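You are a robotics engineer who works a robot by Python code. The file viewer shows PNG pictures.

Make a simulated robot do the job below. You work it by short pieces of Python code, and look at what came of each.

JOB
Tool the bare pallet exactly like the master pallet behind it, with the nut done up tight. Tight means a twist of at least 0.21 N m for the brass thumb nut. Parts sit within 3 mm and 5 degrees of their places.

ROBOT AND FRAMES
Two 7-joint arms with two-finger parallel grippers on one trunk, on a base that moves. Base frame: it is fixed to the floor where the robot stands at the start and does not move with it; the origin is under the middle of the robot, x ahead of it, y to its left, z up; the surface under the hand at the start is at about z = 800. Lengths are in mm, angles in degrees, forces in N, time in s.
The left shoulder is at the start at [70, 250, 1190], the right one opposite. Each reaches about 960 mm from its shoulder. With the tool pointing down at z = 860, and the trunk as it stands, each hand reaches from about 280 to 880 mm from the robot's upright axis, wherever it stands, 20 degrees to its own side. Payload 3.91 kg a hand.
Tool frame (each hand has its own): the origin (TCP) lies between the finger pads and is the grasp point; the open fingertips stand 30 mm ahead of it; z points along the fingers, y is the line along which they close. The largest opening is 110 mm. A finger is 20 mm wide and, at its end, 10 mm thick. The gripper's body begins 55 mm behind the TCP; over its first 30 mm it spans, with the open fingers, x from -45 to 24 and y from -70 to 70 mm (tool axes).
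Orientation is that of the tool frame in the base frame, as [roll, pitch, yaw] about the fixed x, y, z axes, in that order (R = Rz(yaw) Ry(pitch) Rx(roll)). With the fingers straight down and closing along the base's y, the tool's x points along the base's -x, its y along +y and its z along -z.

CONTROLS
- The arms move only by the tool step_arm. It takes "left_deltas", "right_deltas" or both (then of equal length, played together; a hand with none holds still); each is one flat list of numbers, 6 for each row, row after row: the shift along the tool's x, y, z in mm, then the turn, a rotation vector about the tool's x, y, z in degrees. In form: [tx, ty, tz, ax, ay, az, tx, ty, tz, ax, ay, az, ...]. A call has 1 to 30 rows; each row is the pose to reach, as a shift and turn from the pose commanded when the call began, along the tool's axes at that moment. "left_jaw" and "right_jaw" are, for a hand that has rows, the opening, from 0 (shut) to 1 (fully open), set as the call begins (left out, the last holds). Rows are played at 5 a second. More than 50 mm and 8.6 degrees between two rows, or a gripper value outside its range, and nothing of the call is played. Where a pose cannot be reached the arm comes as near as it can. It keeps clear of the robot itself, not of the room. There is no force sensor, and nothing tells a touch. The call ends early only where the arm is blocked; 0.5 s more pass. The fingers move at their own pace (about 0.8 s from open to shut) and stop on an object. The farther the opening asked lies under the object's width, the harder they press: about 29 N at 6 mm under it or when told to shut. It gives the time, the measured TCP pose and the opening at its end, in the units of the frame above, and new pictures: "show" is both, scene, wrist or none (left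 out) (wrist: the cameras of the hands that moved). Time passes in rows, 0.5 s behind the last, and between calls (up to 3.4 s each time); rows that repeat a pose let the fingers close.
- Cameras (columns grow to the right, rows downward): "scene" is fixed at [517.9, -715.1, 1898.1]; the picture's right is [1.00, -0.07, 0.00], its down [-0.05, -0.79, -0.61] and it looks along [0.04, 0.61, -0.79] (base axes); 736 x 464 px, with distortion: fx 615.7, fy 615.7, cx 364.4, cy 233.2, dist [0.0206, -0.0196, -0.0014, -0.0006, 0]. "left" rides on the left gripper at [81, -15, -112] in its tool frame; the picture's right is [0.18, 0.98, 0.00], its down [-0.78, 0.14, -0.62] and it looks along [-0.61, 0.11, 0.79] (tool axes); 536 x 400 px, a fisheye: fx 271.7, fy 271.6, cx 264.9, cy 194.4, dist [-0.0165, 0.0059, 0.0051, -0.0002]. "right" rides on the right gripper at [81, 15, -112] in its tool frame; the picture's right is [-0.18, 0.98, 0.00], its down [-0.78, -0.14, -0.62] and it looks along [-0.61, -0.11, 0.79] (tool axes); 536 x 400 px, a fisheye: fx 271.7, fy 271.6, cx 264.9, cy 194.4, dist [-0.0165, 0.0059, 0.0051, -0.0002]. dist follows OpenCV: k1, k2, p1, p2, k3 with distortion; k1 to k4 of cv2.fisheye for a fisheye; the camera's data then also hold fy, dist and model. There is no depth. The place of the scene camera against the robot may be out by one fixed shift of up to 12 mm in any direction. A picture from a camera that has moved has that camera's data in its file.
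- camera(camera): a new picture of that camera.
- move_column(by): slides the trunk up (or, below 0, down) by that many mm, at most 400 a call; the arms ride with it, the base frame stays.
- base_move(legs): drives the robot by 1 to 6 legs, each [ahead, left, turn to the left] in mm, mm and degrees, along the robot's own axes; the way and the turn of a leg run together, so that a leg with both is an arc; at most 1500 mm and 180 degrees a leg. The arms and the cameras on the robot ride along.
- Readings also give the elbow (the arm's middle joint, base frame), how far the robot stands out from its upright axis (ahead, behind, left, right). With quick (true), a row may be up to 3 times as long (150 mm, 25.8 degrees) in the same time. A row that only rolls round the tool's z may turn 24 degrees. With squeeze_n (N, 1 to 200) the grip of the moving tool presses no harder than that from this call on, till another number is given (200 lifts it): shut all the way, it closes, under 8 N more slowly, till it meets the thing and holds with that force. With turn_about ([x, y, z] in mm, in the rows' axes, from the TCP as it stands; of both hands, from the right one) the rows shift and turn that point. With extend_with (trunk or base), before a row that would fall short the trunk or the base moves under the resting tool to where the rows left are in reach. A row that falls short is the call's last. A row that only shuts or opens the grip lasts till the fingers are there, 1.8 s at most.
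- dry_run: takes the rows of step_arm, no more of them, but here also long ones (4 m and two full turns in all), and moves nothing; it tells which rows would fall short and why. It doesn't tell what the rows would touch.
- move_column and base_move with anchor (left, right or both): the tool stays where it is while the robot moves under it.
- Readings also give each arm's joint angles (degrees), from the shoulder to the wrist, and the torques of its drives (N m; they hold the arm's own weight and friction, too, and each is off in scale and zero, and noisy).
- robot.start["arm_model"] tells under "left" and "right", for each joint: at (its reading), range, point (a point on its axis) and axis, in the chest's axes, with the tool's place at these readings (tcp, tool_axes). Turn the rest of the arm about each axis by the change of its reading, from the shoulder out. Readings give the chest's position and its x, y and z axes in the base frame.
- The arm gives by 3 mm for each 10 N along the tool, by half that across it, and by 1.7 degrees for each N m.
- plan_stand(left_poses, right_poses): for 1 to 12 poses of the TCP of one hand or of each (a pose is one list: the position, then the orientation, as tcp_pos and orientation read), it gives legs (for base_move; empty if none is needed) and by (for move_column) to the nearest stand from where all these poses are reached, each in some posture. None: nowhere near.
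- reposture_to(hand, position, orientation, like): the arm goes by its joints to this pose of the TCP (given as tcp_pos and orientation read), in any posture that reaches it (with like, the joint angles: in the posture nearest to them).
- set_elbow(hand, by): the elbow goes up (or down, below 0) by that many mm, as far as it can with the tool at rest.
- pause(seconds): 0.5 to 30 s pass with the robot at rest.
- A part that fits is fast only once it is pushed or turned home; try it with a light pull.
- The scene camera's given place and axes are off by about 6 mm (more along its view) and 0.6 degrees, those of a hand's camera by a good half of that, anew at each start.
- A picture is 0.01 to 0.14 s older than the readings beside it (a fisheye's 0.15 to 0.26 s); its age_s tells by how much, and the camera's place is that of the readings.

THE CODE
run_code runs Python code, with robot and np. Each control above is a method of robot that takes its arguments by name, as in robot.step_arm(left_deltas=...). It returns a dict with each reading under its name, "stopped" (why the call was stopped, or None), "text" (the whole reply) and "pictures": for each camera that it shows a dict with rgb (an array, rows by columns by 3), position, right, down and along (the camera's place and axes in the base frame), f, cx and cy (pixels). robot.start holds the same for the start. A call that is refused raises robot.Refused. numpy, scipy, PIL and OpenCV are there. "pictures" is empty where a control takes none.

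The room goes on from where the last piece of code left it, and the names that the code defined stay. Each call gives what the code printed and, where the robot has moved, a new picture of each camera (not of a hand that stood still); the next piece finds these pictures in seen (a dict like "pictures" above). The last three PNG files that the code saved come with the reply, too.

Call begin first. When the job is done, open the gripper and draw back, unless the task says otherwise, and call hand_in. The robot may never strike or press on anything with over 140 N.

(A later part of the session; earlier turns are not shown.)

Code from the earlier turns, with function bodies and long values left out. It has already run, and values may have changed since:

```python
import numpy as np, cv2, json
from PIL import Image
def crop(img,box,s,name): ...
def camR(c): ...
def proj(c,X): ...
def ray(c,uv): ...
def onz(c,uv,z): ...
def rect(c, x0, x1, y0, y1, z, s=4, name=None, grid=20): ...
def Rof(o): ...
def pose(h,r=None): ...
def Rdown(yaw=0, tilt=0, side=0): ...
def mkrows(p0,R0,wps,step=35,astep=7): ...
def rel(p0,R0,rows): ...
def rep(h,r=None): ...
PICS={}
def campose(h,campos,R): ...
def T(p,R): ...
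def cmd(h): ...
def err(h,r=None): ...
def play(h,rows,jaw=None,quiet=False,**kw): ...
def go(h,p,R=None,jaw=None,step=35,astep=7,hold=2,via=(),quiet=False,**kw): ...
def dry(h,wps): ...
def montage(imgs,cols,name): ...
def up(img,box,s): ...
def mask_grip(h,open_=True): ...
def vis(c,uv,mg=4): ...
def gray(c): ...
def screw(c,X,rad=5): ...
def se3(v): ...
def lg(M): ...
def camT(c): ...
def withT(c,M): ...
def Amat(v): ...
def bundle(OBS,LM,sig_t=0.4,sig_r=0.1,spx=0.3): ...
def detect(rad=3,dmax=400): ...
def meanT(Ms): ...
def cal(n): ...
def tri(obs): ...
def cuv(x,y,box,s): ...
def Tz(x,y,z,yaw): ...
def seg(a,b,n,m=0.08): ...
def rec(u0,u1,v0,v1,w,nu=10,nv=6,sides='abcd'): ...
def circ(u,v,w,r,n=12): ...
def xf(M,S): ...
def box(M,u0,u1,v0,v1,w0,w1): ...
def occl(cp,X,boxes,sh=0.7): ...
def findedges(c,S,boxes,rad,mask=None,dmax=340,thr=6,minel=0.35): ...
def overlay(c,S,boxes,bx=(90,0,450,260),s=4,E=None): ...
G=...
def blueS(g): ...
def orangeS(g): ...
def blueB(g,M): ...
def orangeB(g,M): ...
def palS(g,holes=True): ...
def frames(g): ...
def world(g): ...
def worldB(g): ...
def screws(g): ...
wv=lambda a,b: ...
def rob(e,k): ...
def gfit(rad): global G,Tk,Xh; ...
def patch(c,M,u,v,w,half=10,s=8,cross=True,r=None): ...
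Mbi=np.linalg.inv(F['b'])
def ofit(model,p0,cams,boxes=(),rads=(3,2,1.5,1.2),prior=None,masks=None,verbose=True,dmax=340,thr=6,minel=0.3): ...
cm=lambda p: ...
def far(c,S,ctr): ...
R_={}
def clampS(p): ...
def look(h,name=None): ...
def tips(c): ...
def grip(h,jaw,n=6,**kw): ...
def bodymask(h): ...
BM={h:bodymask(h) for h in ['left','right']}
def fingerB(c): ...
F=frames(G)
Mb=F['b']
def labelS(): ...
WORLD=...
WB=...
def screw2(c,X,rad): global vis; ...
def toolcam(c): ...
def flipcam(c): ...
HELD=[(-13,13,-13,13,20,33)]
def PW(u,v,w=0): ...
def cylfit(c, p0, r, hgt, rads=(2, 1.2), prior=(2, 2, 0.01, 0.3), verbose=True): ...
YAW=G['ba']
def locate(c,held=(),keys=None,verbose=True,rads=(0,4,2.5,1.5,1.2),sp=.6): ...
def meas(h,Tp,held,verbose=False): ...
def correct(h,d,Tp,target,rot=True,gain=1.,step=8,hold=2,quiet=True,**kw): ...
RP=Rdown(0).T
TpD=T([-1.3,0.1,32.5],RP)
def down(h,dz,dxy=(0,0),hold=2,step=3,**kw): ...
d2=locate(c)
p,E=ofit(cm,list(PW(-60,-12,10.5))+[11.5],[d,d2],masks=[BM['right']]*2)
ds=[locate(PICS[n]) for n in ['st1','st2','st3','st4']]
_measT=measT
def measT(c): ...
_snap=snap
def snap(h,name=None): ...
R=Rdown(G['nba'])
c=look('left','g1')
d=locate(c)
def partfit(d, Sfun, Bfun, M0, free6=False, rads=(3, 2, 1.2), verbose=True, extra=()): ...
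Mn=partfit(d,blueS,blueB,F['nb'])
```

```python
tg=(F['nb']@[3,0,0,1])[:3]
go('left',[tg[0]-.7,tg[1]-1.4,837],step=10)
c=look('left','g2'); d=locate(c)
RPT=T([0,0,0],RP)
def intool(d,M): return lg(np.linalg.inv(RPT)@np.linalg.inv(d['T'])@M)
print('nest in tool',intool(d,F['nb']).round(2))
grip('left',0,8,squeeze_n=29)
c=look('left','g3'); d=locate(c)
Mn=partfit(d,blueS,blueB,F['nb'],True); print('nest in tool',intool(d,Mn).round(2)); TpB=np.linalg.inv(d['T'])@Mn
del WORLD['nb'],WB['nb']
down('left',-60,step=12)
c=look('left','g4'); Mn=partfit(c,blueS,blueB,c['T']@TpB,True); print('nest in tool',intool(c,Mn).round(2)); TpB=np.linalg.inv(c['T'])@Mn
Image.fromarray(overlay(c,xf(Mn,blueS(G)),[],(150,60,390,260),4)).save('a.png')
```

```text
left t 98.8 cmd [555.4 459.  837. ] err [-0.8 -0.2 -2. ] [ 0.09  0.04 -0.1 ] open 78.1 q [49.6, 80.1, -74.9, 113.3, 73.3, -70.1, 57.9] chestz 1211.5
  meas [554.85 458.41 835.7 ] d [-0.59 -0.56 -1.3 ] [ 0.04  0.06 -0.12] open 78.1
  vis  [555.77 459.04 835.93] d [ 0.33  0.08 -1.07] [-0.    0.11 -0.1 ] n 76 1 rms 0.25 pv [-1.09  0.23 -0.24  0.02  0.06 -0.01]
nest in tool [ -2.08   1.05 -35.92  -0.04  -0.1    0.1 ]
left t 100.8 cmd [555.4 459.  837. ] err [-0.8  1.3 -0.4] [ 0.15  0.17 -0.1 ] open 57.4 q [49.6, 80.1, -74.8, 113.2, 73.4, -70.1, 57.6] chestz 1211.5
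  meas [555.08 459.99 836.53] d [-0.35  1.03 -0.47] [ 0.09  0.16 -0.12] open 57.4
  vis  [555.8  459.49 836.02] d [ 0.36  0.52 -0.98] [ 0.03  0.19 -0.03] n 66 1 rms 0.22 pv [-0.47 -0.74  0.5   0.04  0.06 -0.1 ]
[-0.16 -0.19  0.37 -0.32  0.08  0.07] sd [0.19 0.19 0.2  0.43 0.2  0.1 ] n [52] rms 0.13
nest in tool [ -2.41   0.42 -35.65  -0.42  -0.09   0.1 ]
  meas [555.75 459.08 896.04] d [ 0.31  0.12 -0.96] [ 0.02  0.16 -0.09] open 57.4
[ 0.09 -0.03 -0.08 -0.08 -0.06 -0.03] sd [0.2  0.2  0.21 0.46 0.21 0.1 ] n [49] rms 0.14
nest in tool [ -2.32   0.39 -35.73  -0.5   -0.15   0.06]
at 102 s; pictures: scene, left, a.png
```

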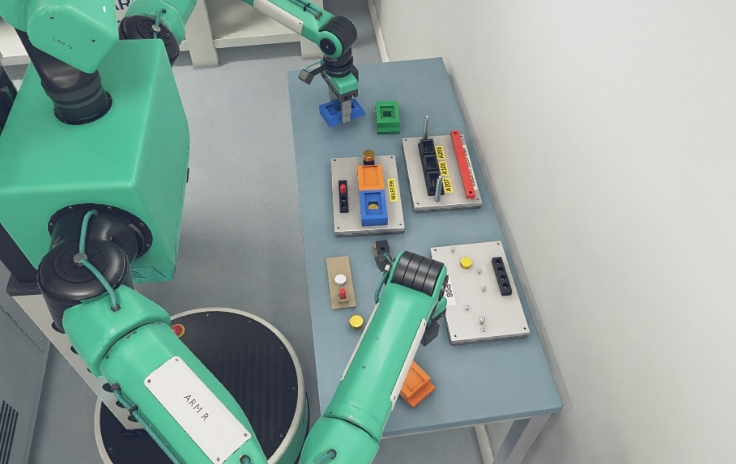

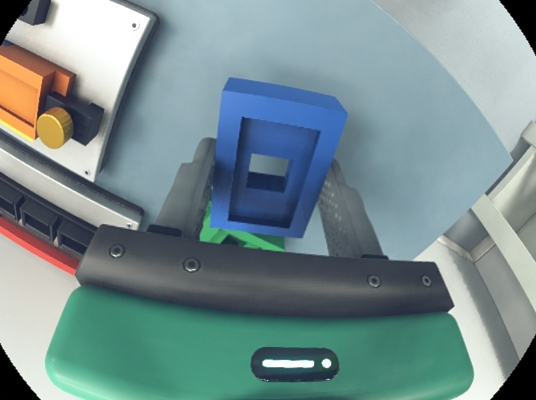

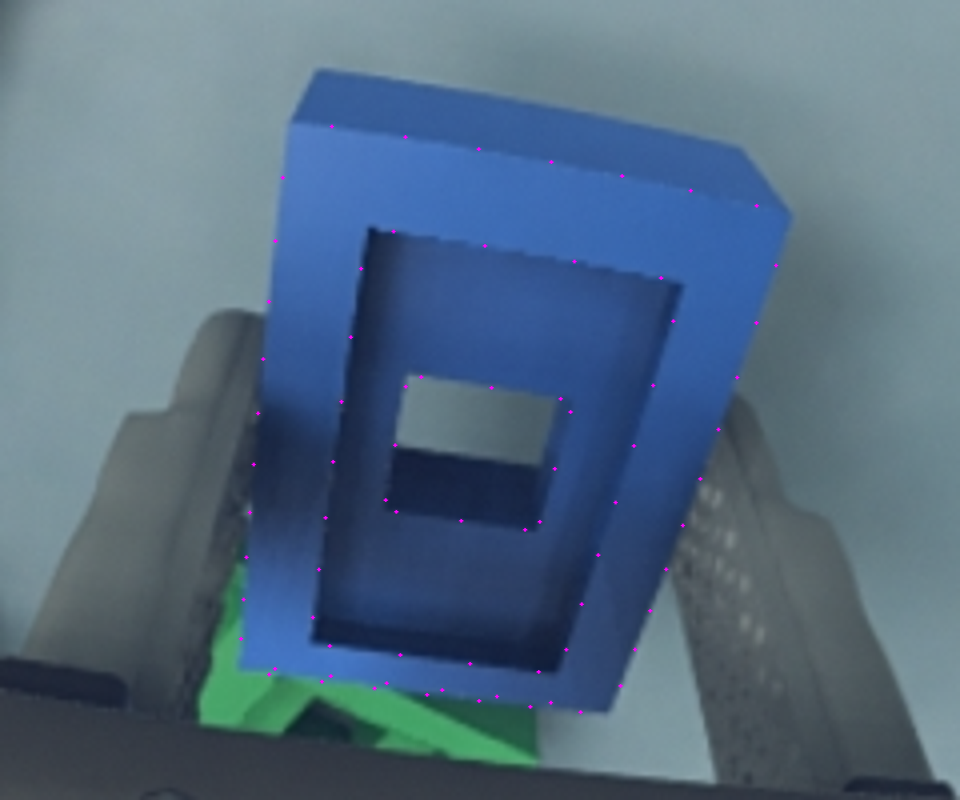

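```python
def heldfit(c,Sfun,Bfun,Tp0,pr=(1,1,1,.15,1,1),verbose=True):
    d=flipcam(c); S0=Sfun(G); M0=d['T']@Tp0
    p,E=ofit(lambda p:xf(M0@se3(p),S0),np.zeros(6),[d],boxes=lambda p:Bfun(G,M0@se3(p)),rads=(2,1.2),prior=pr,masks=[BM[c['hand']]],verbose=False)
    Tp=Tp0@se3(p)
    if verbose: print('    held',lg(np.linalg.inv(RPT)@Tp).round(2),'n',len(E[0][0]))
    return Tp
TpB0=RPT@se3(np.array([-2.35,.4,-35.8,0,-.1,.08]))
TpB=heldfit(PICS['g4'],blueS,blueB,TpB0)
HB=[(-56,46,-31,31,8,37)]
tgtB=lambda w: Tz(G['Bu'],-12,w,0)
Tt=Mb@tgtB(24)@np.linalg.inv(TpB); print(Tt[:3,3])
wps=[([560,440,985],Rdown(10)),([610,150,985],Rdown(-60)),([680,20,975],Rdown(YAW)),(Tt[:3,3]+[0,0,45],Tt[:3,:3])]
dry('left',wps+[(Tt[:3,3],Tt[:3,:3])])
go('left',Tt[:3,3]+[0,0,45],Tt[:3,:3],via=wps[:-1],step=30)
go('left',Tt[:3,3],Tt[:3,:3],step=12)
d,Pp=meas('left',TpB,HB,True); TpB1=heldfit(d,blueS,blueB,TpB)
Image.fromarray(overlay(d,np.vstack([WORLD['b'],xf(d['T']@TpB,blueS(G))]),[],(90,0,450,260),3.5,E=d['E'])).save('a.png')
```

```text
held [ -2.26   0.6  -35.82  -0.03  -0.18   0.09] n 58
[797.26054345   8.21407609 882.3142588 ]
every row is in reach
left t 107.9 cmd [797.3   8.2 927.3] err [-1.5 -1.6 -0. ] [ 0.02 -0.07  0.24] open 57.4 q [75.4, 10.8, -79.8, 69.4, 73.6, -91.6, -30.4] chestz 1210.2
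left t 110.0 cmd [797.3   8.2 882.3] err [-1.6  0.1  0.2] [ 0.02 -0.07  0.34] open 57.4 q [72.1, 10.4, -80.9, 67.3, 71.2, -88.3, -31.7] chestz 1210.2
  vis  [796.93   7.14 880.99] d [-0.34 -1.08 -1.32] [-0.03 -0.08  0.27] n 36 2 rms 0.16 pv [-0.49  1.4   1.22 -0.04 -0.02  0.04]
  k14 part in pallet [-60.62 -12.34  22.68] rot [ 0.08 -0.03  0.27] | tcp-cmd [-0.34 -1.08 -1.32] open 57.4 tq [25.99, -1.34, 9.02, 1.75, -0.02, -0.1, -0.16]
    held [ -2.     0.6  -36.04  -0.05  -0.37   0.03] n 49
at 110 s; pictures: scene, left, a.png
```

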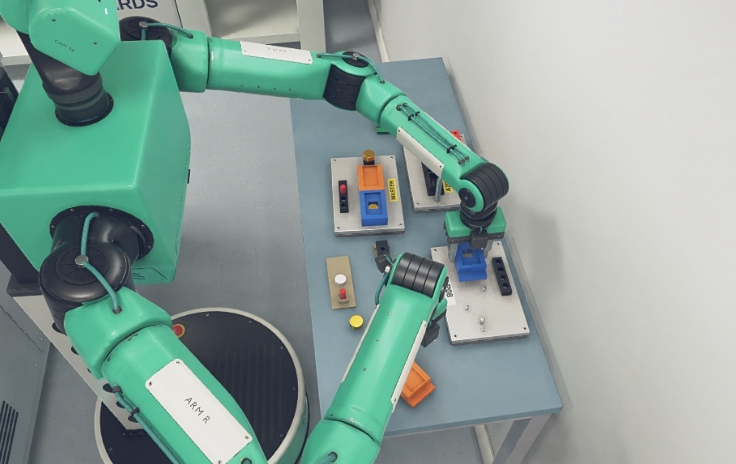

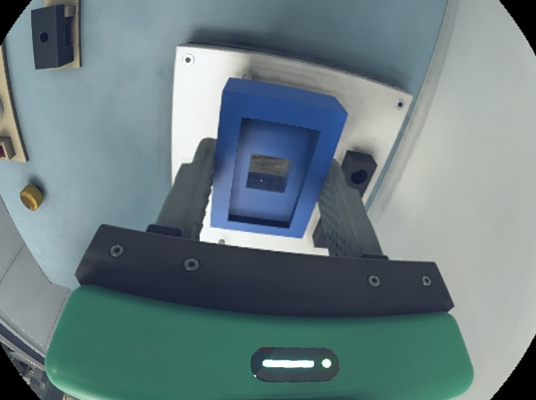

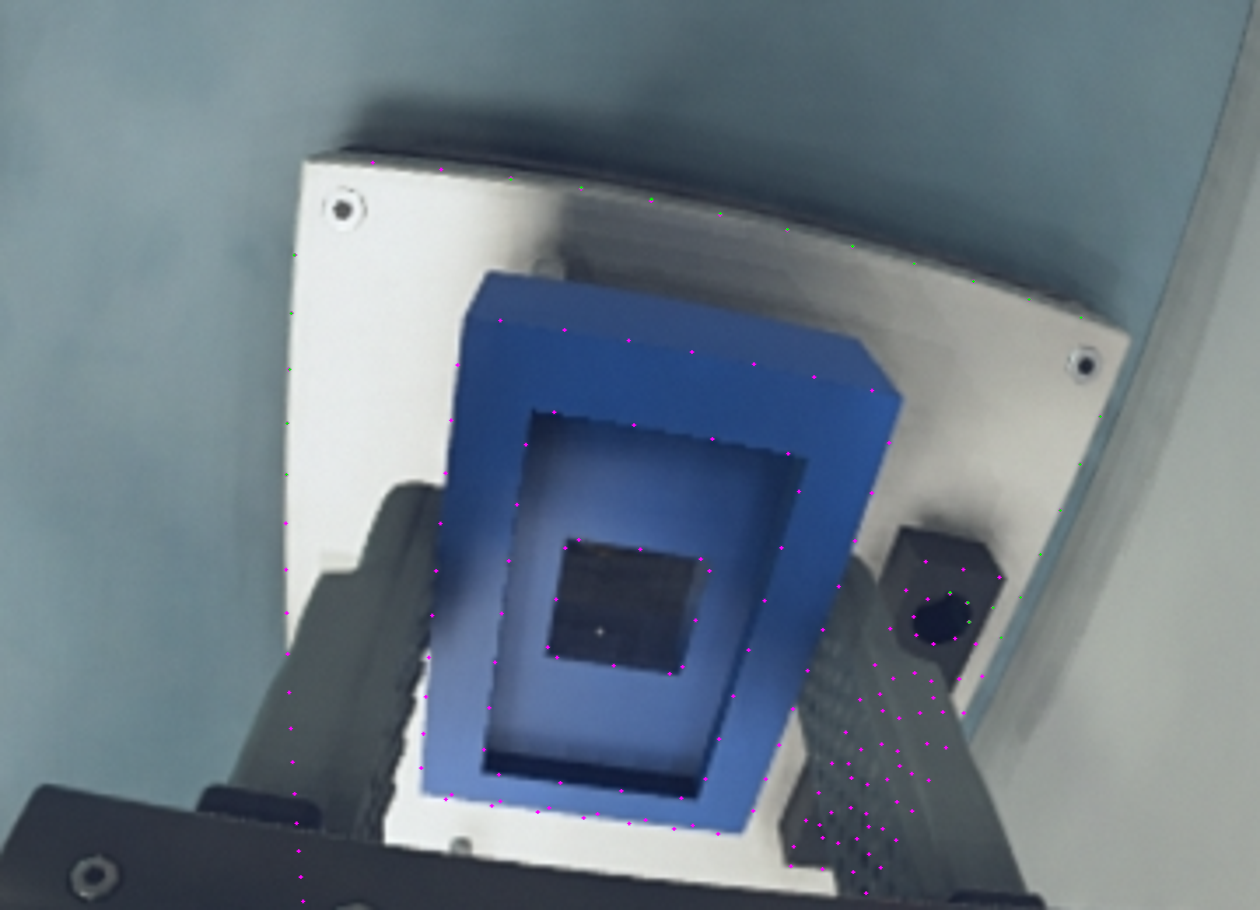

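```python
TpB=meanT([TpB,TpB1])
for i,w in enumerate((18,16,15)):
    correct('left',d,TpB,tgtB(w),rot=(i<2))
    d,Pp=meas('left',TpB,HB); heldfit(d,blueS,blueB,TpB)
```

```text
k15 part in pallet [-61.74 -11.69  18.91] rot [ 0.   -0.02 -0.27] | tcp-cmd [-0.05 -1.01 -0.41] open 57.4 tq [26.09, -0.34, 8.69, 2.44, 0.03, -0.13, -0.12]
    held [ -2.04   0.59 -35.98  -0.05  -0.37   0.03] n 53
  k16 part in pallet [-62.36 -11.74  15.66] rot [ 0.02 -0.05 -0.24] | tcp-cmd [ 0.17 -0.31 -0.74] open 57.4 tq [26.81, -0.57, 8.96, 2.39, 0.08, -0.26, -0.12]
    held [ -2.04   0.59 -36.    -0.05  -0.36   0.03] n 50
  k17 part in pallet [-62.42 -11.5   15.26] rot [ 0.01 -0.01 -0.22] | tcp-cmd [ 0.64  0.41 -0.48] open 57.4 tq [26.18, -1.09, 8.68, 2.23, -0.01, -0.21, -0.1]
    held [ -2.03   0.59 -35.99  -0.04  -0.36   0.04] n 50
at 112 s; pictures: scene, left
```

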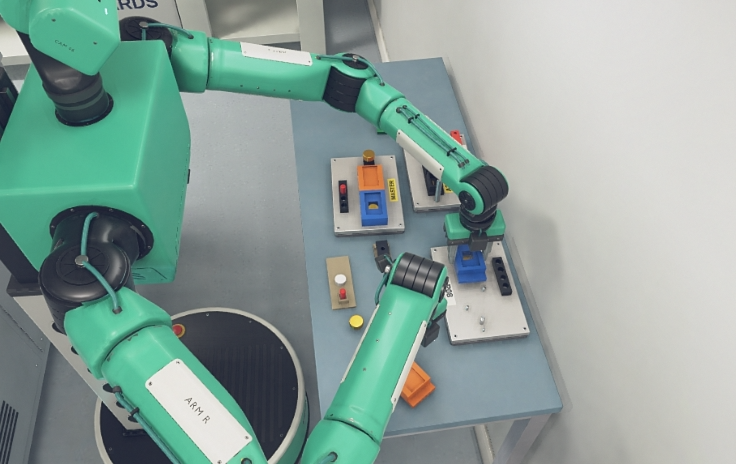

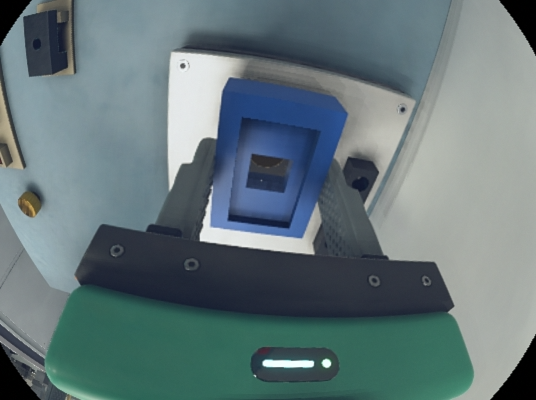

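```python
correct('left',d,TpB,tgtB(14),rot=False); d,Pp=meas('left',TpB,HB)
def descend(h,Tp,held,tgt,steps,fit=None,gain=.5,lim=2.2):
    global d,Pp
    lag=0
    for dz in steps:
        e=tgt[:2]-Pp[:2,3]; w0=Pp[2,3]
        down(h,dz,np.clip(gain*e,-.5,.5)); d,Pp=meas(h,Tp,held)
        if fit: fit(d)
        lag+=dz-(w0-Pp[2,3])
        if lag>lim: print('stall, lag',round(lag,2)); break
descend('left',TpB,HB,tgtB(0)[:3,3],[2,2,2,2],lambda d:heldfit(d,blueS,blueB,TpB))
```

```text
k18 part in pallet [-60.99 -12.23  14.  ] rot [-0.01 -0.04 -0.26] | tcp-cmd [ 0.45 -0.29 -0.47] open 57.4 tq [26.16, -0.59, 8.7, 2.18, 0.04, -0.2, -0.13]
  k19 part in pallet [-61.8  -12.33  11.96] rot [-0.03  0.03 -0.25] | tcp-cmd [ 0.23  0.11 -0.52] open 57.4 tq [26.23, -0.96, 8.68, 2.46, 0.02, -0.21, -0.11]
    held [ -2.06   0.58 -35.98  -0.05  -0.37   0.03] n 51
  k20 part in pallet [-61.56 -12.13  10.14] rot [-0.03 -0.04 -0.25] | tcp-cmd [ 0.27 -0.03 -0.34] open 57.4 tq [26.2, -0.85, 8.8, 2.27, 0.09, -0.25, -0.13]
    held [ -2.07   0.58 -35.98  -0.05  -0.34   0.03] n 49
  k21 part in pallet [-61.31 -12.15   9.03] rot [-0.04 -0.06 -0.17] | tcp-cmd [ 0.21 -0.34  0.55] open 57.4 tq [25.78, -1.7, 8.98, 2.2, 0.24, -0.22, -0.18]
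    held [ -2.06   0.59 -35.97  -0.05  -0.36   0.02] n 50
  k22 part in pallet [-61.44 -12.23   6.43] rot [-0.02 -0.03 -0.24] | tcp-cmd [ 0.04 -0.43 -0.05] open 57.4 tq [26.77, -0.34, 8.99, 2.27, 0.11, -0.28, -0.18]
    held [ -2.11   0.57 -35.93  -0.05  -0.31   0.05] n 50
at 116 s; pictures: scene, left
```

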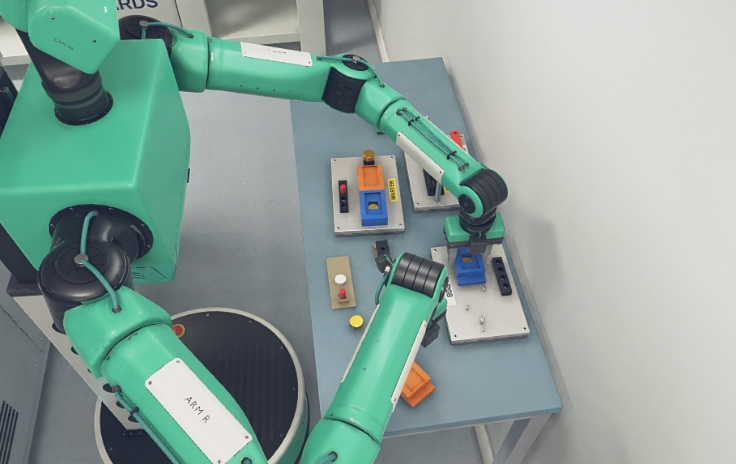

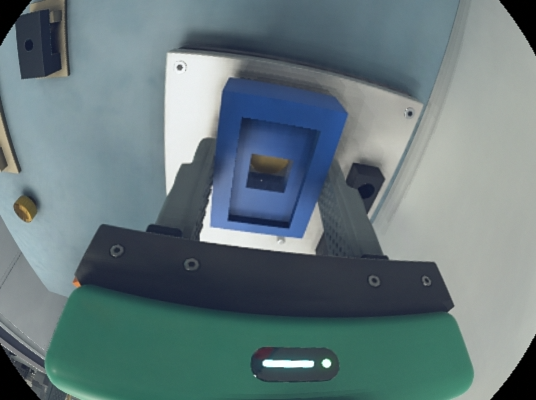

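```python
descend('left',TpB,HB,tgtB(0)[:3,3],[2,2,2,1.5,1.5,1.5],lambda d:heldfit(d,blueS,blueB,TpB),gain=.2,lim=3)
```

```text
k23 part in pallet [-61.77 -11.82   4.93] rot [-0.02 -0.03 -0.25] | tcp-cmd [ 0.4  -0.13  0.45] open 57.4 tq [26.22, -1.11, 8.8, 2.32, 0.07, -0.25, -0.1]
    held [ -2.1    0.57 -35.94  -0.04  -0.34   0.04] n 51
  k24 part in pallet [-61.78 -12.21   3.13] rot [ 0.06 -0.09 -0.23] | tcp-cmd [-0.   -0.09  0.65] open 57.4 tq [25.42, -0.5, 8.42, 2.29, 0.26, -0.36, -0.16]
    held [ -2.12   0.57 -35.93  -0.05  -0.3    0.04] n 51
  k25 part in pallet [-61.36 -12.08   0.29] rot [-0.04  0.01 -0.22] | tcp-cmd [ 0.16 -0.55 -0.19] open 57.4 tq [26.3, -1.46, 8.78, 2.48, 0.13, -0.14, -0.12]
    held [ -2.13   0.56 -35.9   -0.05  -0.28   0.05] n 51
  k26 part in pallet [-61.35 -11.89  -0.37] rot [ 0.03 -0.17 -0.23] | tcp-cmd [ 0.29 -0.51  0.65] open 57.4 tq [24.84, -0.43, 8.01, 2.18, -0.01, -0.12, -0.1]
    held [ -2.13   0.57 -35.9   -0.05  -0.29   0.05] n 51
  k27 part in pallet [-61.33 -11.84  -0.41] rot [ 0.04 -0.16 -0.23] | tcp-cmd [ 0.36 -0.61  2.12] open 57.4 tq [23.45, -0.66, 6.83, 1.19, 0.06, -0.33, -0.26]
    held [ -2.14   0.56 -35.89  -0.04  -0.28   0.06] n 52
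  k28 part in pallet [-61.34 -11.68  -0.32] rot [ 0.05 -0.18 -0.22] | tcp-cmd [ 0.55 -0.65  3.7 ] open 57.4 tq [22.75, -1.05, 5.94, 0.84, -0.15, -0.42, -0.1]
    held [ -2.1    0.57 -35.92  -0.04  -0.32   0.04] n 50
stall, lag 3.74
at 120 s; pictures: scene, left
```

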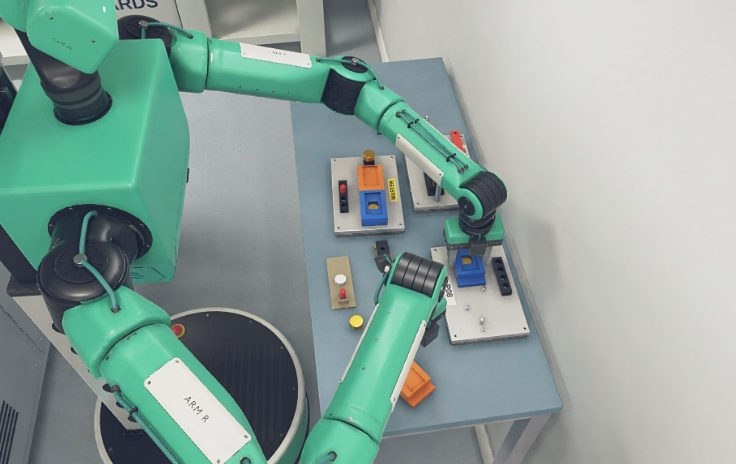

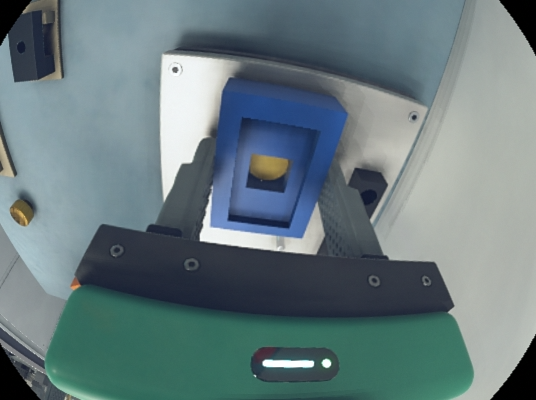

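```python
down('left',-3); grip('left',74/110,4,quiet=True); down('left',-50,step=12)
del WORLD['disc'],WB['disc']
Mblue=Mb@tgtB(0); WB['bb']=blueB(G,Mblue)
c=look('left','g5'); d=locate(c); Mblue=partfit(d,blueS,blueB,Mblue,True); print('blue in pallet',lg(Mbi@Mblue).round(2))
go('left',[600,230,1010],Rdown(-40),via=[([780,10,985],Rdown(YAW)),([660,40,1000],Rdown(-70))])
R=Rdown(G['noa']); tg=(F['no']@[6,0,0,1])[:3]
go('right',[tg[0],tg[1],872],R,step=20)
c=look('right','h1'); d=locate(c); print('nest in tool',intool(d,F['no']).round(2))
```

```text
meas [797.33   7.87 908.42] d [ 0.34 -0.83  1.02] [-0.17 -0.06 -0.14] open 74.3
  vis  [796.8    7.99 907.81] d [-0.2  -0.71  0.41] [-0.19 -0.1  -0.18] n 57 2 rms 0.21 pv [ 0.14 -0.53  0.61 -0.04 -0.02  0.04]
[ 0.29  0.38 -0.5  -0.05  0.02 -0.19] sd [0.18 0.19 0.28 0.45 0.19 0.12] n [70] rms 0.16
blue in pallet [-61.4  -11.62  -0.5   -0.05   0.02  -0.19]
left t 127.4 cmd [ 600.  230. 1010.] err [0.1 1.2 0.1] [-0.09  0.21 -0.2 ] open 74.3 q [75.1, 53.3, -73.4, 122.2, 84.8, -98.4, 26.9] chestz 1208.7
right t 128.9 cmd [ 642.5 -234.3  872. ] err [ 1.4 -0.8 -0.5] [0.08 0.06 0.16] open 78.3 q [72.2, 50.5, -90.3, 110.5, -105.8, 80.8, -65.2] chestz 1208.7
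  meas [ 643.25 -234.99  871.47] d [ 0.77 -0.73 -0.53] [0.06 0.06 0.15] open 78.3
  vis  [ 642.24 -234.74  872.25] d [-0.24 -0.48  0.25] [0.05 0.06 0.2 ] n 73 1 rms 0.19 pv [ 0.8  -0.66 -0.77  0.01 -0.01 -0.05]
nest in tool [ -6.16   0.52 -72.23   0.02  -0.07  -0.2 ]
at 129 s; pictures: scene, right, left
```

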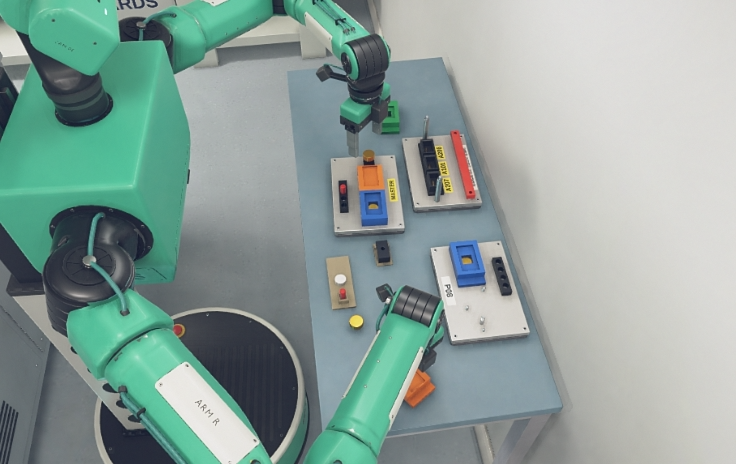

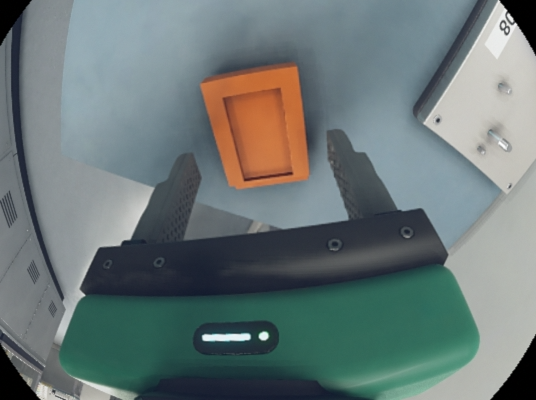

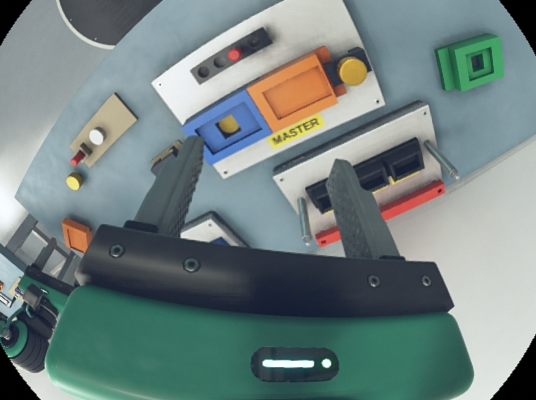

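```python
WORLD['bb']=xf(Mblue,blueS(G)); WB['bb']=blueB(G,Mblue)
go('right',[tg[0]+.5,tg[1]+.4,836],step=10)
c=look('right','h2'); d=locate(c); print('nest in tool',intool(d,F['no']).round(2))
grip('right',0,8,squeeze_n=29)
c=look('right','h3'); d=locate(c)
Mn=partfit(d,orangeS,orangeB,F['no'],False); print('nest in tool',intool(d,Mn).round(2)); TpO=np.linalg.inv(d['T'])@Mn
del WORLD['no'],WB['no']
down('right',-70,step=12)
c=look('right','h4'); TpO1=heldfit(c,orangeS,orangeB,TpO)
Image.fromarray(overlay(c,xf(c['T']@TpO1,orangeS(G)),[],(150,40,390,240),4)).save('a.png')
```

```text
right t 130.8 cmd [ 643.  -233.9  836. ] err [ 0.1 -0.6  0.2] [0.08 0.06 0.26] open 78.3 q [70.3, 49.4, -92.9, 108.1, -108.2, 77.2, -65.4] chestz 1208.6
  meas [ 643.44 -233.82  836.09] d [0.46 0.03 0.09] [0.06 0.03 0.23] open 78.3
  vis  [ 642.51 -235.26  835.77] d [-0.47 -1.41 -0.23] [0.06 0.02 0.18] n 77 1 rms 0.21 pv [-0.6  -1.6   0.32 -0.01 -0.01  0.05]
nest in tool [ -6.79   0.58 -35.76  -0.02  -0.06  -0.18]
right t 133.0 cmd [ 643.  -233.9  836. ] err [ 0.  -0.8 -0.2] [0.02 0.14 0.26] open 57.2 q [70.2, 49.4, -92.9, 108.0, -108.2, 77.1, -65.5] chestz 1208.6
  meas [ 642.45 -234.67  835.81] d [-0.53 -0.82 -0.19] [0.03 0.12 0.24] open 57.2
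  vis  [ 642.08 -234.1   835.27] d [-0.9  -0.24 -0.73] [0.06 0.11 0.24] n 66 1 rms 0.19 pv [ 0.68  0.04  0.54 -0.03  0.02 -0.  ]
[-0.    0.04  0.   -0.   -0.    0.11] sd [0.05 0.05 0.01 0.01 0.01 0.11] n [51] rms 0.21
nest in tool [ -5.57   0.32 -35.26   0.05  -0.11  -0.13]
  meas [ 642.06 -234.73  904.47] d [-0.92 -0.87 -1.53] [0.12 0.19 0.31] open 57.2
    held [ -5.47   0.31 -35.32   0.01  -0.23  -0.03] n 60
at 135 s; pictures: scene, right, a.png
```

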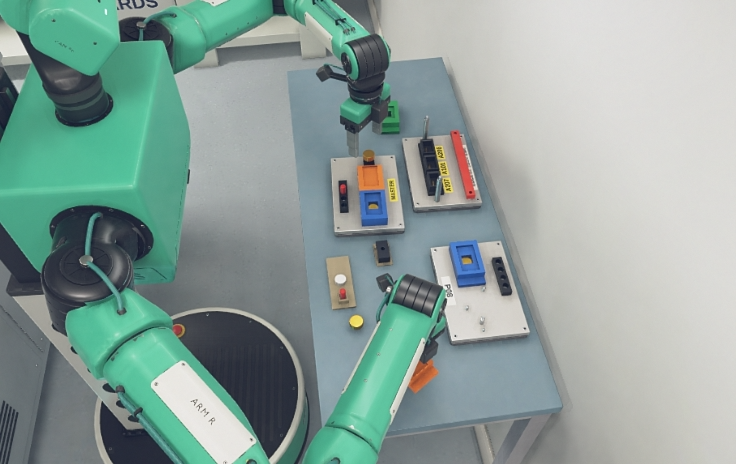

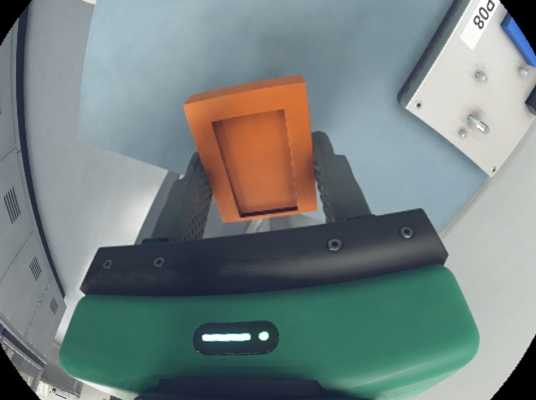

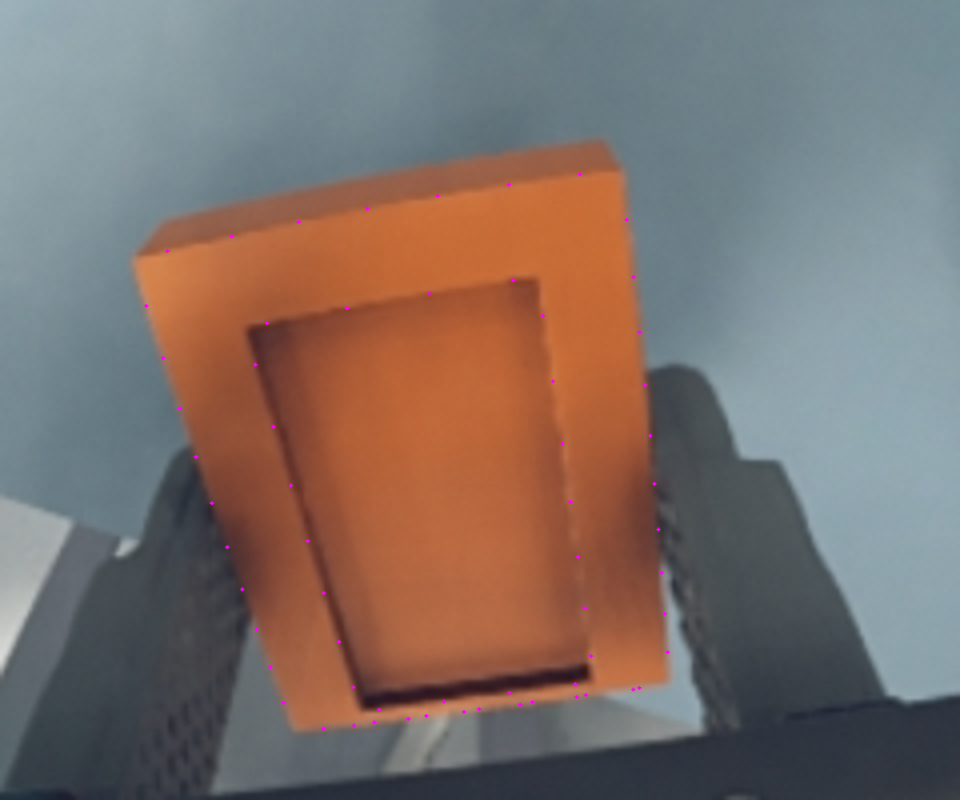

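```python
TpO=meanT([TpO,TpO1]); HO=[(-50,47,-31,31,8,37)]
tgtO=lambda w,du=0: Tz(G['Ou']+du,-12,w,0)
Tt=Mb@tgtO(33,1.5)@np.linalg.inv(TpO); print(Tt[:3,3])
go('right',Tt[:3,3]+[0,0,25],Tt[:3,:3],via=[(cmd('right')[0]+[0,0,20],cmd('right')[1])],step=30)
go('right',Tt[:3,3],Tt[:3,:3],step=12)
d,Pp=meas('right',TpO,HO,True); heldfit(d,orangeS,orangeB,TpO)
for i,w in enumerate((24,19)):
    correct('right',d,TpO,tgtO(w,1.3),rot=True)
    d,Pp=meas('right',TpO,HO,True); heldfit(d,orangeS,orangeB,TpO)
Image.fromarray(overlay(d,np.vstack([WORLD['b'],WORLD['bb'],xf(d['T']@TpO,orangeS(G))]),[],(90,0,450,260),3.5,E=d['E'])).save('a.png')
```

```text
[801.12034571 -77.61615849 890.7763136 ]
right t 138.3 cmd [801.1 -77.6 915.8] err [ 0.5 -0.2  0.5] [-0.27 -0.04  0.27] open 57.2 q [78.1, 19.9, -86.0, 74.0, -100.8, 86.7, -38.6] chestz 1210.8
right t 139.4 cmd [801.1 -77.6 890.8] err [-0.6 -0.7  0.7] [-0.27 -0.04  0.27] open 57.2 q [76.3, 19.6, -86.9, 73.0, -102.0, 84.7, -39.0] chestz 1210.8
  vis  [801.39 -77.95 891.33] d [ 0.27 -0.33  0.56] [-0.2   0.02  0.3 ] n 92 0 rms 0.21 pv [ 0.66  0.39  0.23  0.04 -0.01  0.03]
  k29 part in pallet [ 21.42 -11.79  33.54] rot [-0.03 -0.19  0.3 ] | tcp-cmd [ 0.27 -0.33  0.56] open 57.2 tq [27.02, -0.45, 11.48, 3.49, -0.02, -0.11, -0.02]
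    held [ -5.42   0.31 -35.37   0.08  -0.23  -0.09] n 61
  vis  [801.14 -77.37 881.4 ] d [ 0.3  -0.28  0.18] [0.09 0.02 0.08] n 84 0 rms 0.19 pv [ 0.36 -0.64  0.31  0.01 -0.04  0.01]
  k30 part in pallet [ 20.54 -11.94  23.65] rot [ 0.02  0.29 -0.22] | tcp-cmd [ 0.3  -0.28  0.18] open 57.2 tq [27.52, -0.42, 11.62, 3.56, 0.06, -0.05, -0.05]
    held [ -5.63   0.31 -35.33   0.07   0.03  -0.08] n 60
  vis  [800.94 -76.87 876.85] d [0.12 0.27 0.26] [-0.16  0.17 -0.15] n 83 0 rms 0.2 pv [ 0.66 -0.13  0.99 -0.03 -0.04 -0.02]
  k31 part in pallet [ 20.36 -12.23  19.05] rot [-0.17 -0.25 -0.23] | tcp-cmd [0.12 0.27 0.26] open 57.2 tq [27.4, -0.62, 11.76, 3.87, 0.05, -0.06, -0.02]
    held [ -5.52   0.29 -35.49   0.06  -0.04  -0.09] n 60
at 141 s; pictures: scene, right, a.png
```

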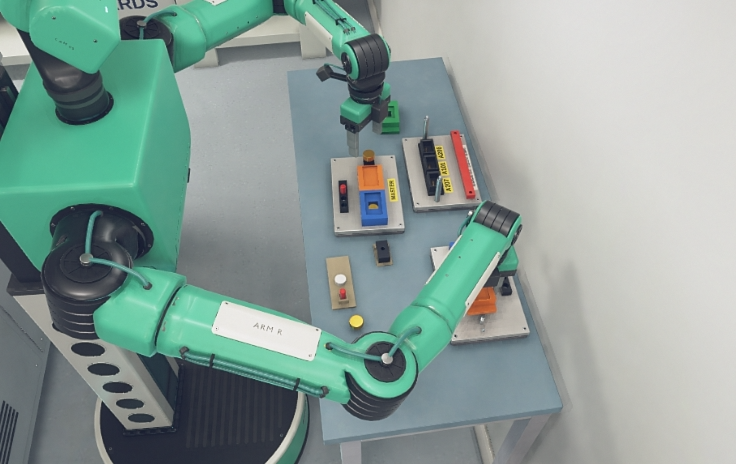

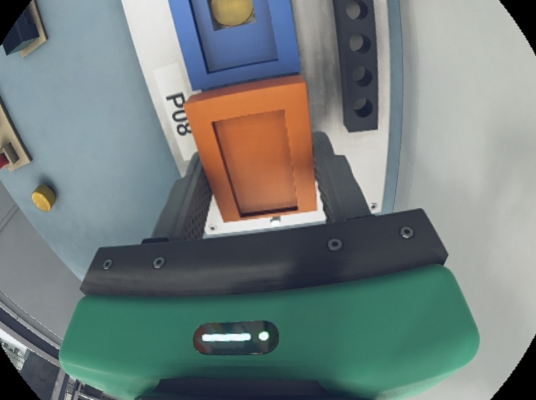

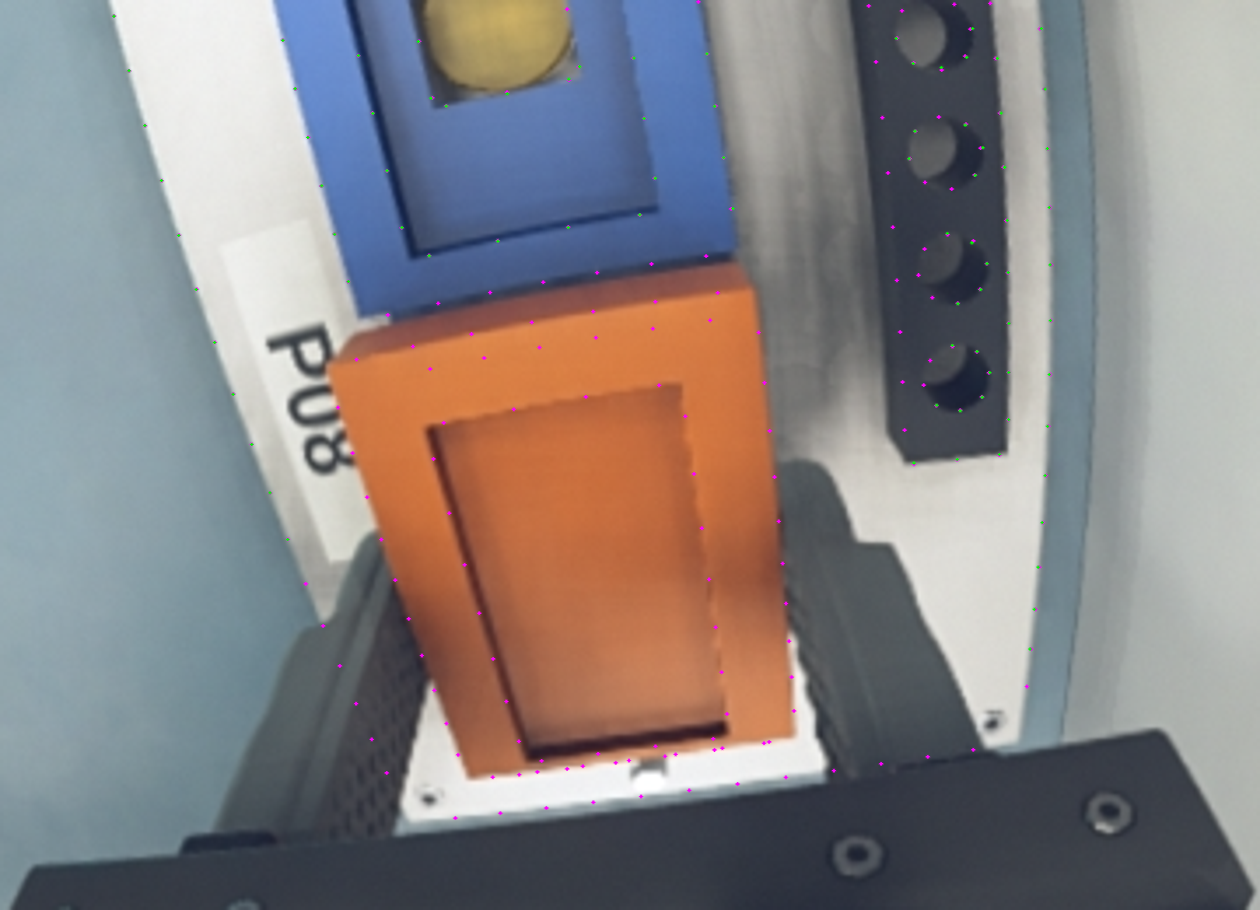

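```python
fo=lambda d:heldfit(d,orangeS,orangeB,TpO)
descend('right',TpO,HO,tgtO(0,1.0)[:3,3],[2,2.3],fo)
descend('right',TpO,HO,tgtO(0,0.2)[:3,3],[1,1],fo,gain=.9)
descend('right',TpO,HO,tgtO(0,0.1)[:3,3],[2,2,2],fo,gain=.5)
```

```text
k32 part in pallet [ 20.92 -12.15  16.57] rot [-0.18 -0.26 -0.2 ] | tcp-cmd [ 0.12 -0.23 -0.22] open 57.2 tq [27.19, -1.12, 11.54, 3.87, 0.03, -0.01, -0.03]
    held [ -5.5    0.28 -35.47   0.06  -0.08  -0.08] n 61
  k33 part in pallet [ 21.02 -12.22  14.  ] rot [-0.15 -0.21 -0.2 ] | tcp-cmd [-0.02 -0.6  -0.49] open 57.2 tq [27.08, -0.94, 11.4, 3.56, 0.04, -0.05, -0.01]
    held [ -5.43   0.26 -35.55   0.06  -0.11  -0.08] n 61
  k34 part in pallet [ 20.01 -11.17  13.54] rot [-0.14 -0.24 -0.23] | tcp-cmd [ 0.8  -0.04  0.05] open 57.2 tq [26.75, -0.46, 11.28, 3.61, 0.07, -0.03, -0.07]
    held [ -5.58   0.32 -35.37   0.06  -0.05  -0.11] n 61
  k35 part in pallet [ 19.59 -11.34  12.68] rot [-0.22 -0.21 -0.18] | tcp-cmd [1.18 0.05 0.19] open 57.2 tq [26.98, -0.75, 11.22, 3.6, 0.02, -0.14, -0.02]
    held [ -5.54   0.31 -35.44   0.05  -0.09  -0.13] n 61
  k36 part in pallet [ 20.   -12.33  10.55] rot [-0.26 -0.21 -0.18] | tcp-cmd [ 0.55 -0.39  0.06] open 57.2 tq [26.72, -1.8, 10.72, 3.49, 0.06, -0.1, -0.03]
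    held [ -5.49   0.29 -35.51   0.06  -0.14  -0.13] n 61
  k37 part in pallet [ 19.96 -12.11   8.59] rot [-0.25 -0.29 -0.18] | tcp-cmd [ 0.61 -0.52  0.11] open 57.2 tq [27.75, -1.94, 12.08, 4.21, 0.08, -0.44, 0.03]
    held [ -5.53   0.3  -35.46   0.06  -0.1   -0.1 ] n 61
  k38 part in pallet [ 19.95 -11.84   6.3 ] rot [-0.28 -0.37 -0.12] | tcp-cmd [ 0.86 -0.65 -0.18] open 57.2 tq [26.08, -2.35, 11.51, 4.37, 0.31, -0.52, -0.03]
    held [ -5.54   0.3  -35.42   0.05  -0.1   -0.13] n 61
at 146 s; pictures: scene, right
```

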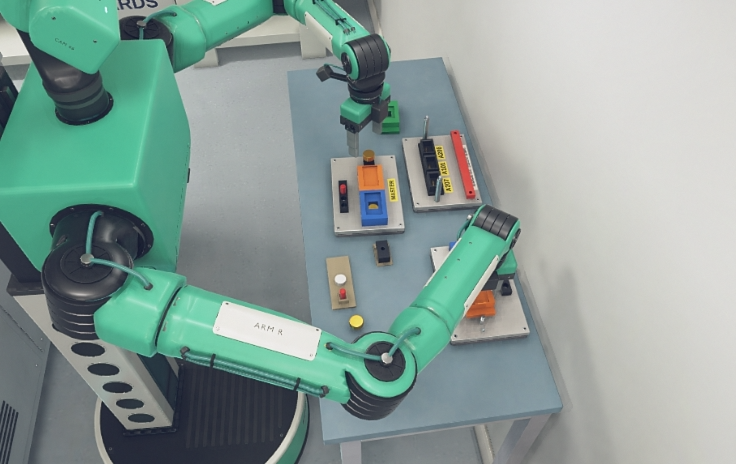

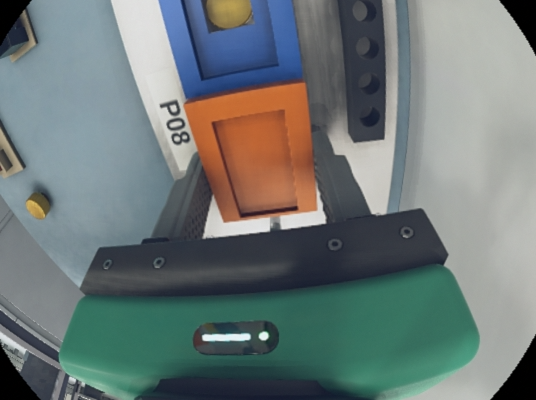

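```python
descend('right',TpO,HO,tgtO(0,0.5)[:3,3],[2,2,2,1.5,1.5,1.5],fo,gain=.2,lim=3)
```

```text
k39 part in pallet [ 19.91 -11.73   4.84] rot [-0.27 -0.34 -0.11] | tcp-cmd [ 0.99 -0.62  0.36] open 57.2 tq [26.23, -2.53, 11.71, 4.4, 0.36, -0.51, -0.01]
    held [ -5.63   0.33 -35.31   0.05  -0.02  -0.09] n 61
  k40 part in pallet [ 19.86 -12.18   2.88] rot [-0.18 -0.34 -0.12] | tcp-cmd [ 0.54 -0.59  0.4 ] open 57.2 tq [26.13, -2.83, 11.77, 3.8, 0.28, -0.5, -0.05]
    held [ -5.63   0.33 -35.31   0.05  -0.04  -0.08] n 61
  k41 part in pallet [ 19.89 -12.22   0.86] rot [-0.07 -0.36 -0.08] | tcp-cmd [ 0.4  -0.59  0.38] open 57.2 tq [25.42, -2.89, 11.21, 4.78, 0.63, -0.31, 0.01]
    held [ -5.58   0.33 -35.35   0.05  -0.01  -0.12] n 61
  k42 part in pallet [ 19.88 -12.21  -0.94] rot [-0.06 -0.39 -0.04] | tcp-cmd [ 0.37 -0.55  0.08] open 57.2 tq [24.96, -2.87, 11.18, 4.89, 0.7, -0.26, 0.06]
    held [ -5.48   0.31 -35.45   0.05  -0.04  -0.11] n 61
  k43 part in pallet [ 19.86 -12.21  -0.99] rot [-0.03 -0.28 -0.05] | tcp-cmd [ 0.3  -0.58  1.52] open 57.2 tq [23.17, -2.75, 10.18, 4.66, 0.69, -0.35, 0.07]
    held [ -5.51   0.32 -35.41   0.04  -0.01  -0.11] n 61
  k44 part in pallet [ 19.79 -12.14  -1.05] rot [-0.02 -0.16 -0.02] | tcp-cmd [ 0.32 -0.57  2.94] open 57.2 tq [21.84, -2.55, 9.21, 4.46, 0.62, -0.49, -0.11]
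    held [ -5.55   0.33 -35.38   0.04   0.02  -0.13] n 61
stall, lag 3.15
at 150 s; pictures: scene, right
```

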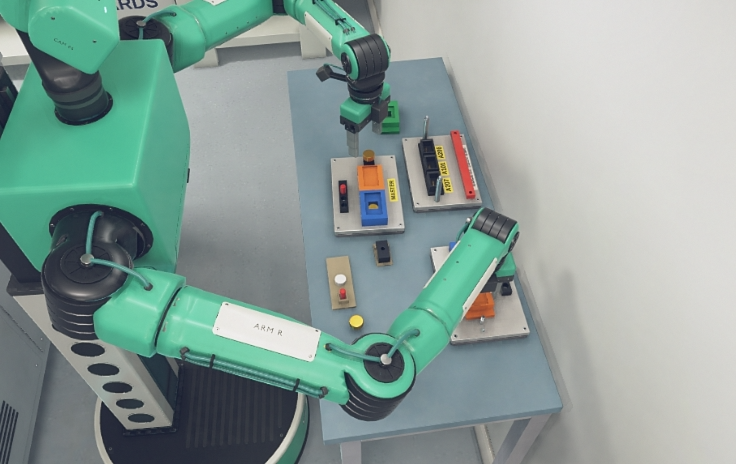

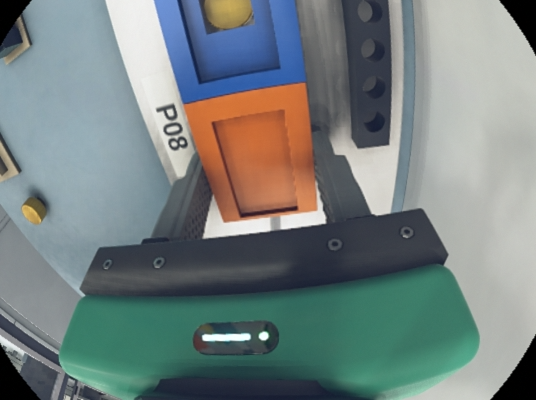

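```python
down('right',-2.6); grip('right',74/110,4,quiet=True); down('right',-50,step=12)
Mor=Mb@tgtO(0); WB['bo']=orangeB(G,Mor)
c=look('right','h5'); d=locate(c); Mor=partfit(d,orangeS,orangeB,Mor,True); print('orange in pallet',lg(Mbi@Mor).round(2))
Mblue=partfit(d,blueS,blueB,Mblue,False,extra=WB['bo']); print('blue in pallet',lg(Mbi@Mblue).round(2))
WORLD['bo']=xf(Mor,orangeS(G)); WORLD['bb']=xf(Mblue,blueS(G))
cp=R_['clamp']; Mc=Tz(cp[0],cp[1],cp[2]-20,cp[3])
def clS(g): return np.vstack([rec(-cp[4],cp[5],-cp[6],cp[6],20,9,6),circ(0,0,20,cp[7],10)])
def clB(g,M): return [box(M,-cp[4],cp[5],-cp[6],cp[6],10,20)]
R=Rdown(cp[3]); tg=(Mc@[5,0,0,1])[:3]
go('left',[580,380,1020],Rdown(-20),quiet=True)
go('right',[tg[0],tg[1],875],R,jaw=46/110,via=[([780,-60,925],R),([tg[0],tg[1],915],R)],step=30)
c=look('right','i1'); d=locate(c); print('clamp in tool',intool(d,Mc).round(2))
```

```text
meas [801.65 -74.92 905.18] d [ 1.04  0.87 -1.21] [-0.06  0.07  0.09] open 74.2
  vis  [801.33 -74.93 905.74] d [ 0.72  0.86 -0.65] [-0.07  0.07  0.09] n 108 1 rms 0.19 pv [ 0.01 -0.32 -0.56  0.   -0.01 -0.  ]
[ 0.21 -0.14 -1.3   0.28  0.08  0.06] sd [0.19 0.22 0.31 0.5  0.22 0.13] n [60] rms 0.17
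orange in pallet [ 19.66 -12.14  -1.3    0.28   0.08   0.06]
[-0.03 -0.04 -0.   -0.   -0.    0.03] sd [0.07 0.07 0.01 0.01 0.01 0.19] n [37] rms 0.15
blue in pallet [-61.44 -11.66  -0.51  -0.05   0.02  -0.16]
right t 158.7 cmd [625.1  59.2 875. ] err [-1.8 -0.5 -0.8] [-0.1  -0.01 -0.11] open 46.7 q [72.5, 11.3, -91.3, 95.2, -107.6, 87.0, -8.6] chestz 1211.2
  meas [624.29  58.63 874.06] d [-0.81 -0.57 -0.94] [-0.11  0.04 -0.09] open 46.7
  vis  [624.46  59.06 875.16] d [-0.64 -0.14  0.16] [-0.14  0.03 -0.21] n 151 3 rms 0.24 pv [ 0.42  0.19 -1.1  -0.01 -0.03  0.12]
clamp in tool [ -5.28   0.67 -70.14   0.04   0.14   0.21]
at 159 s; pictures: scene, right, left
```

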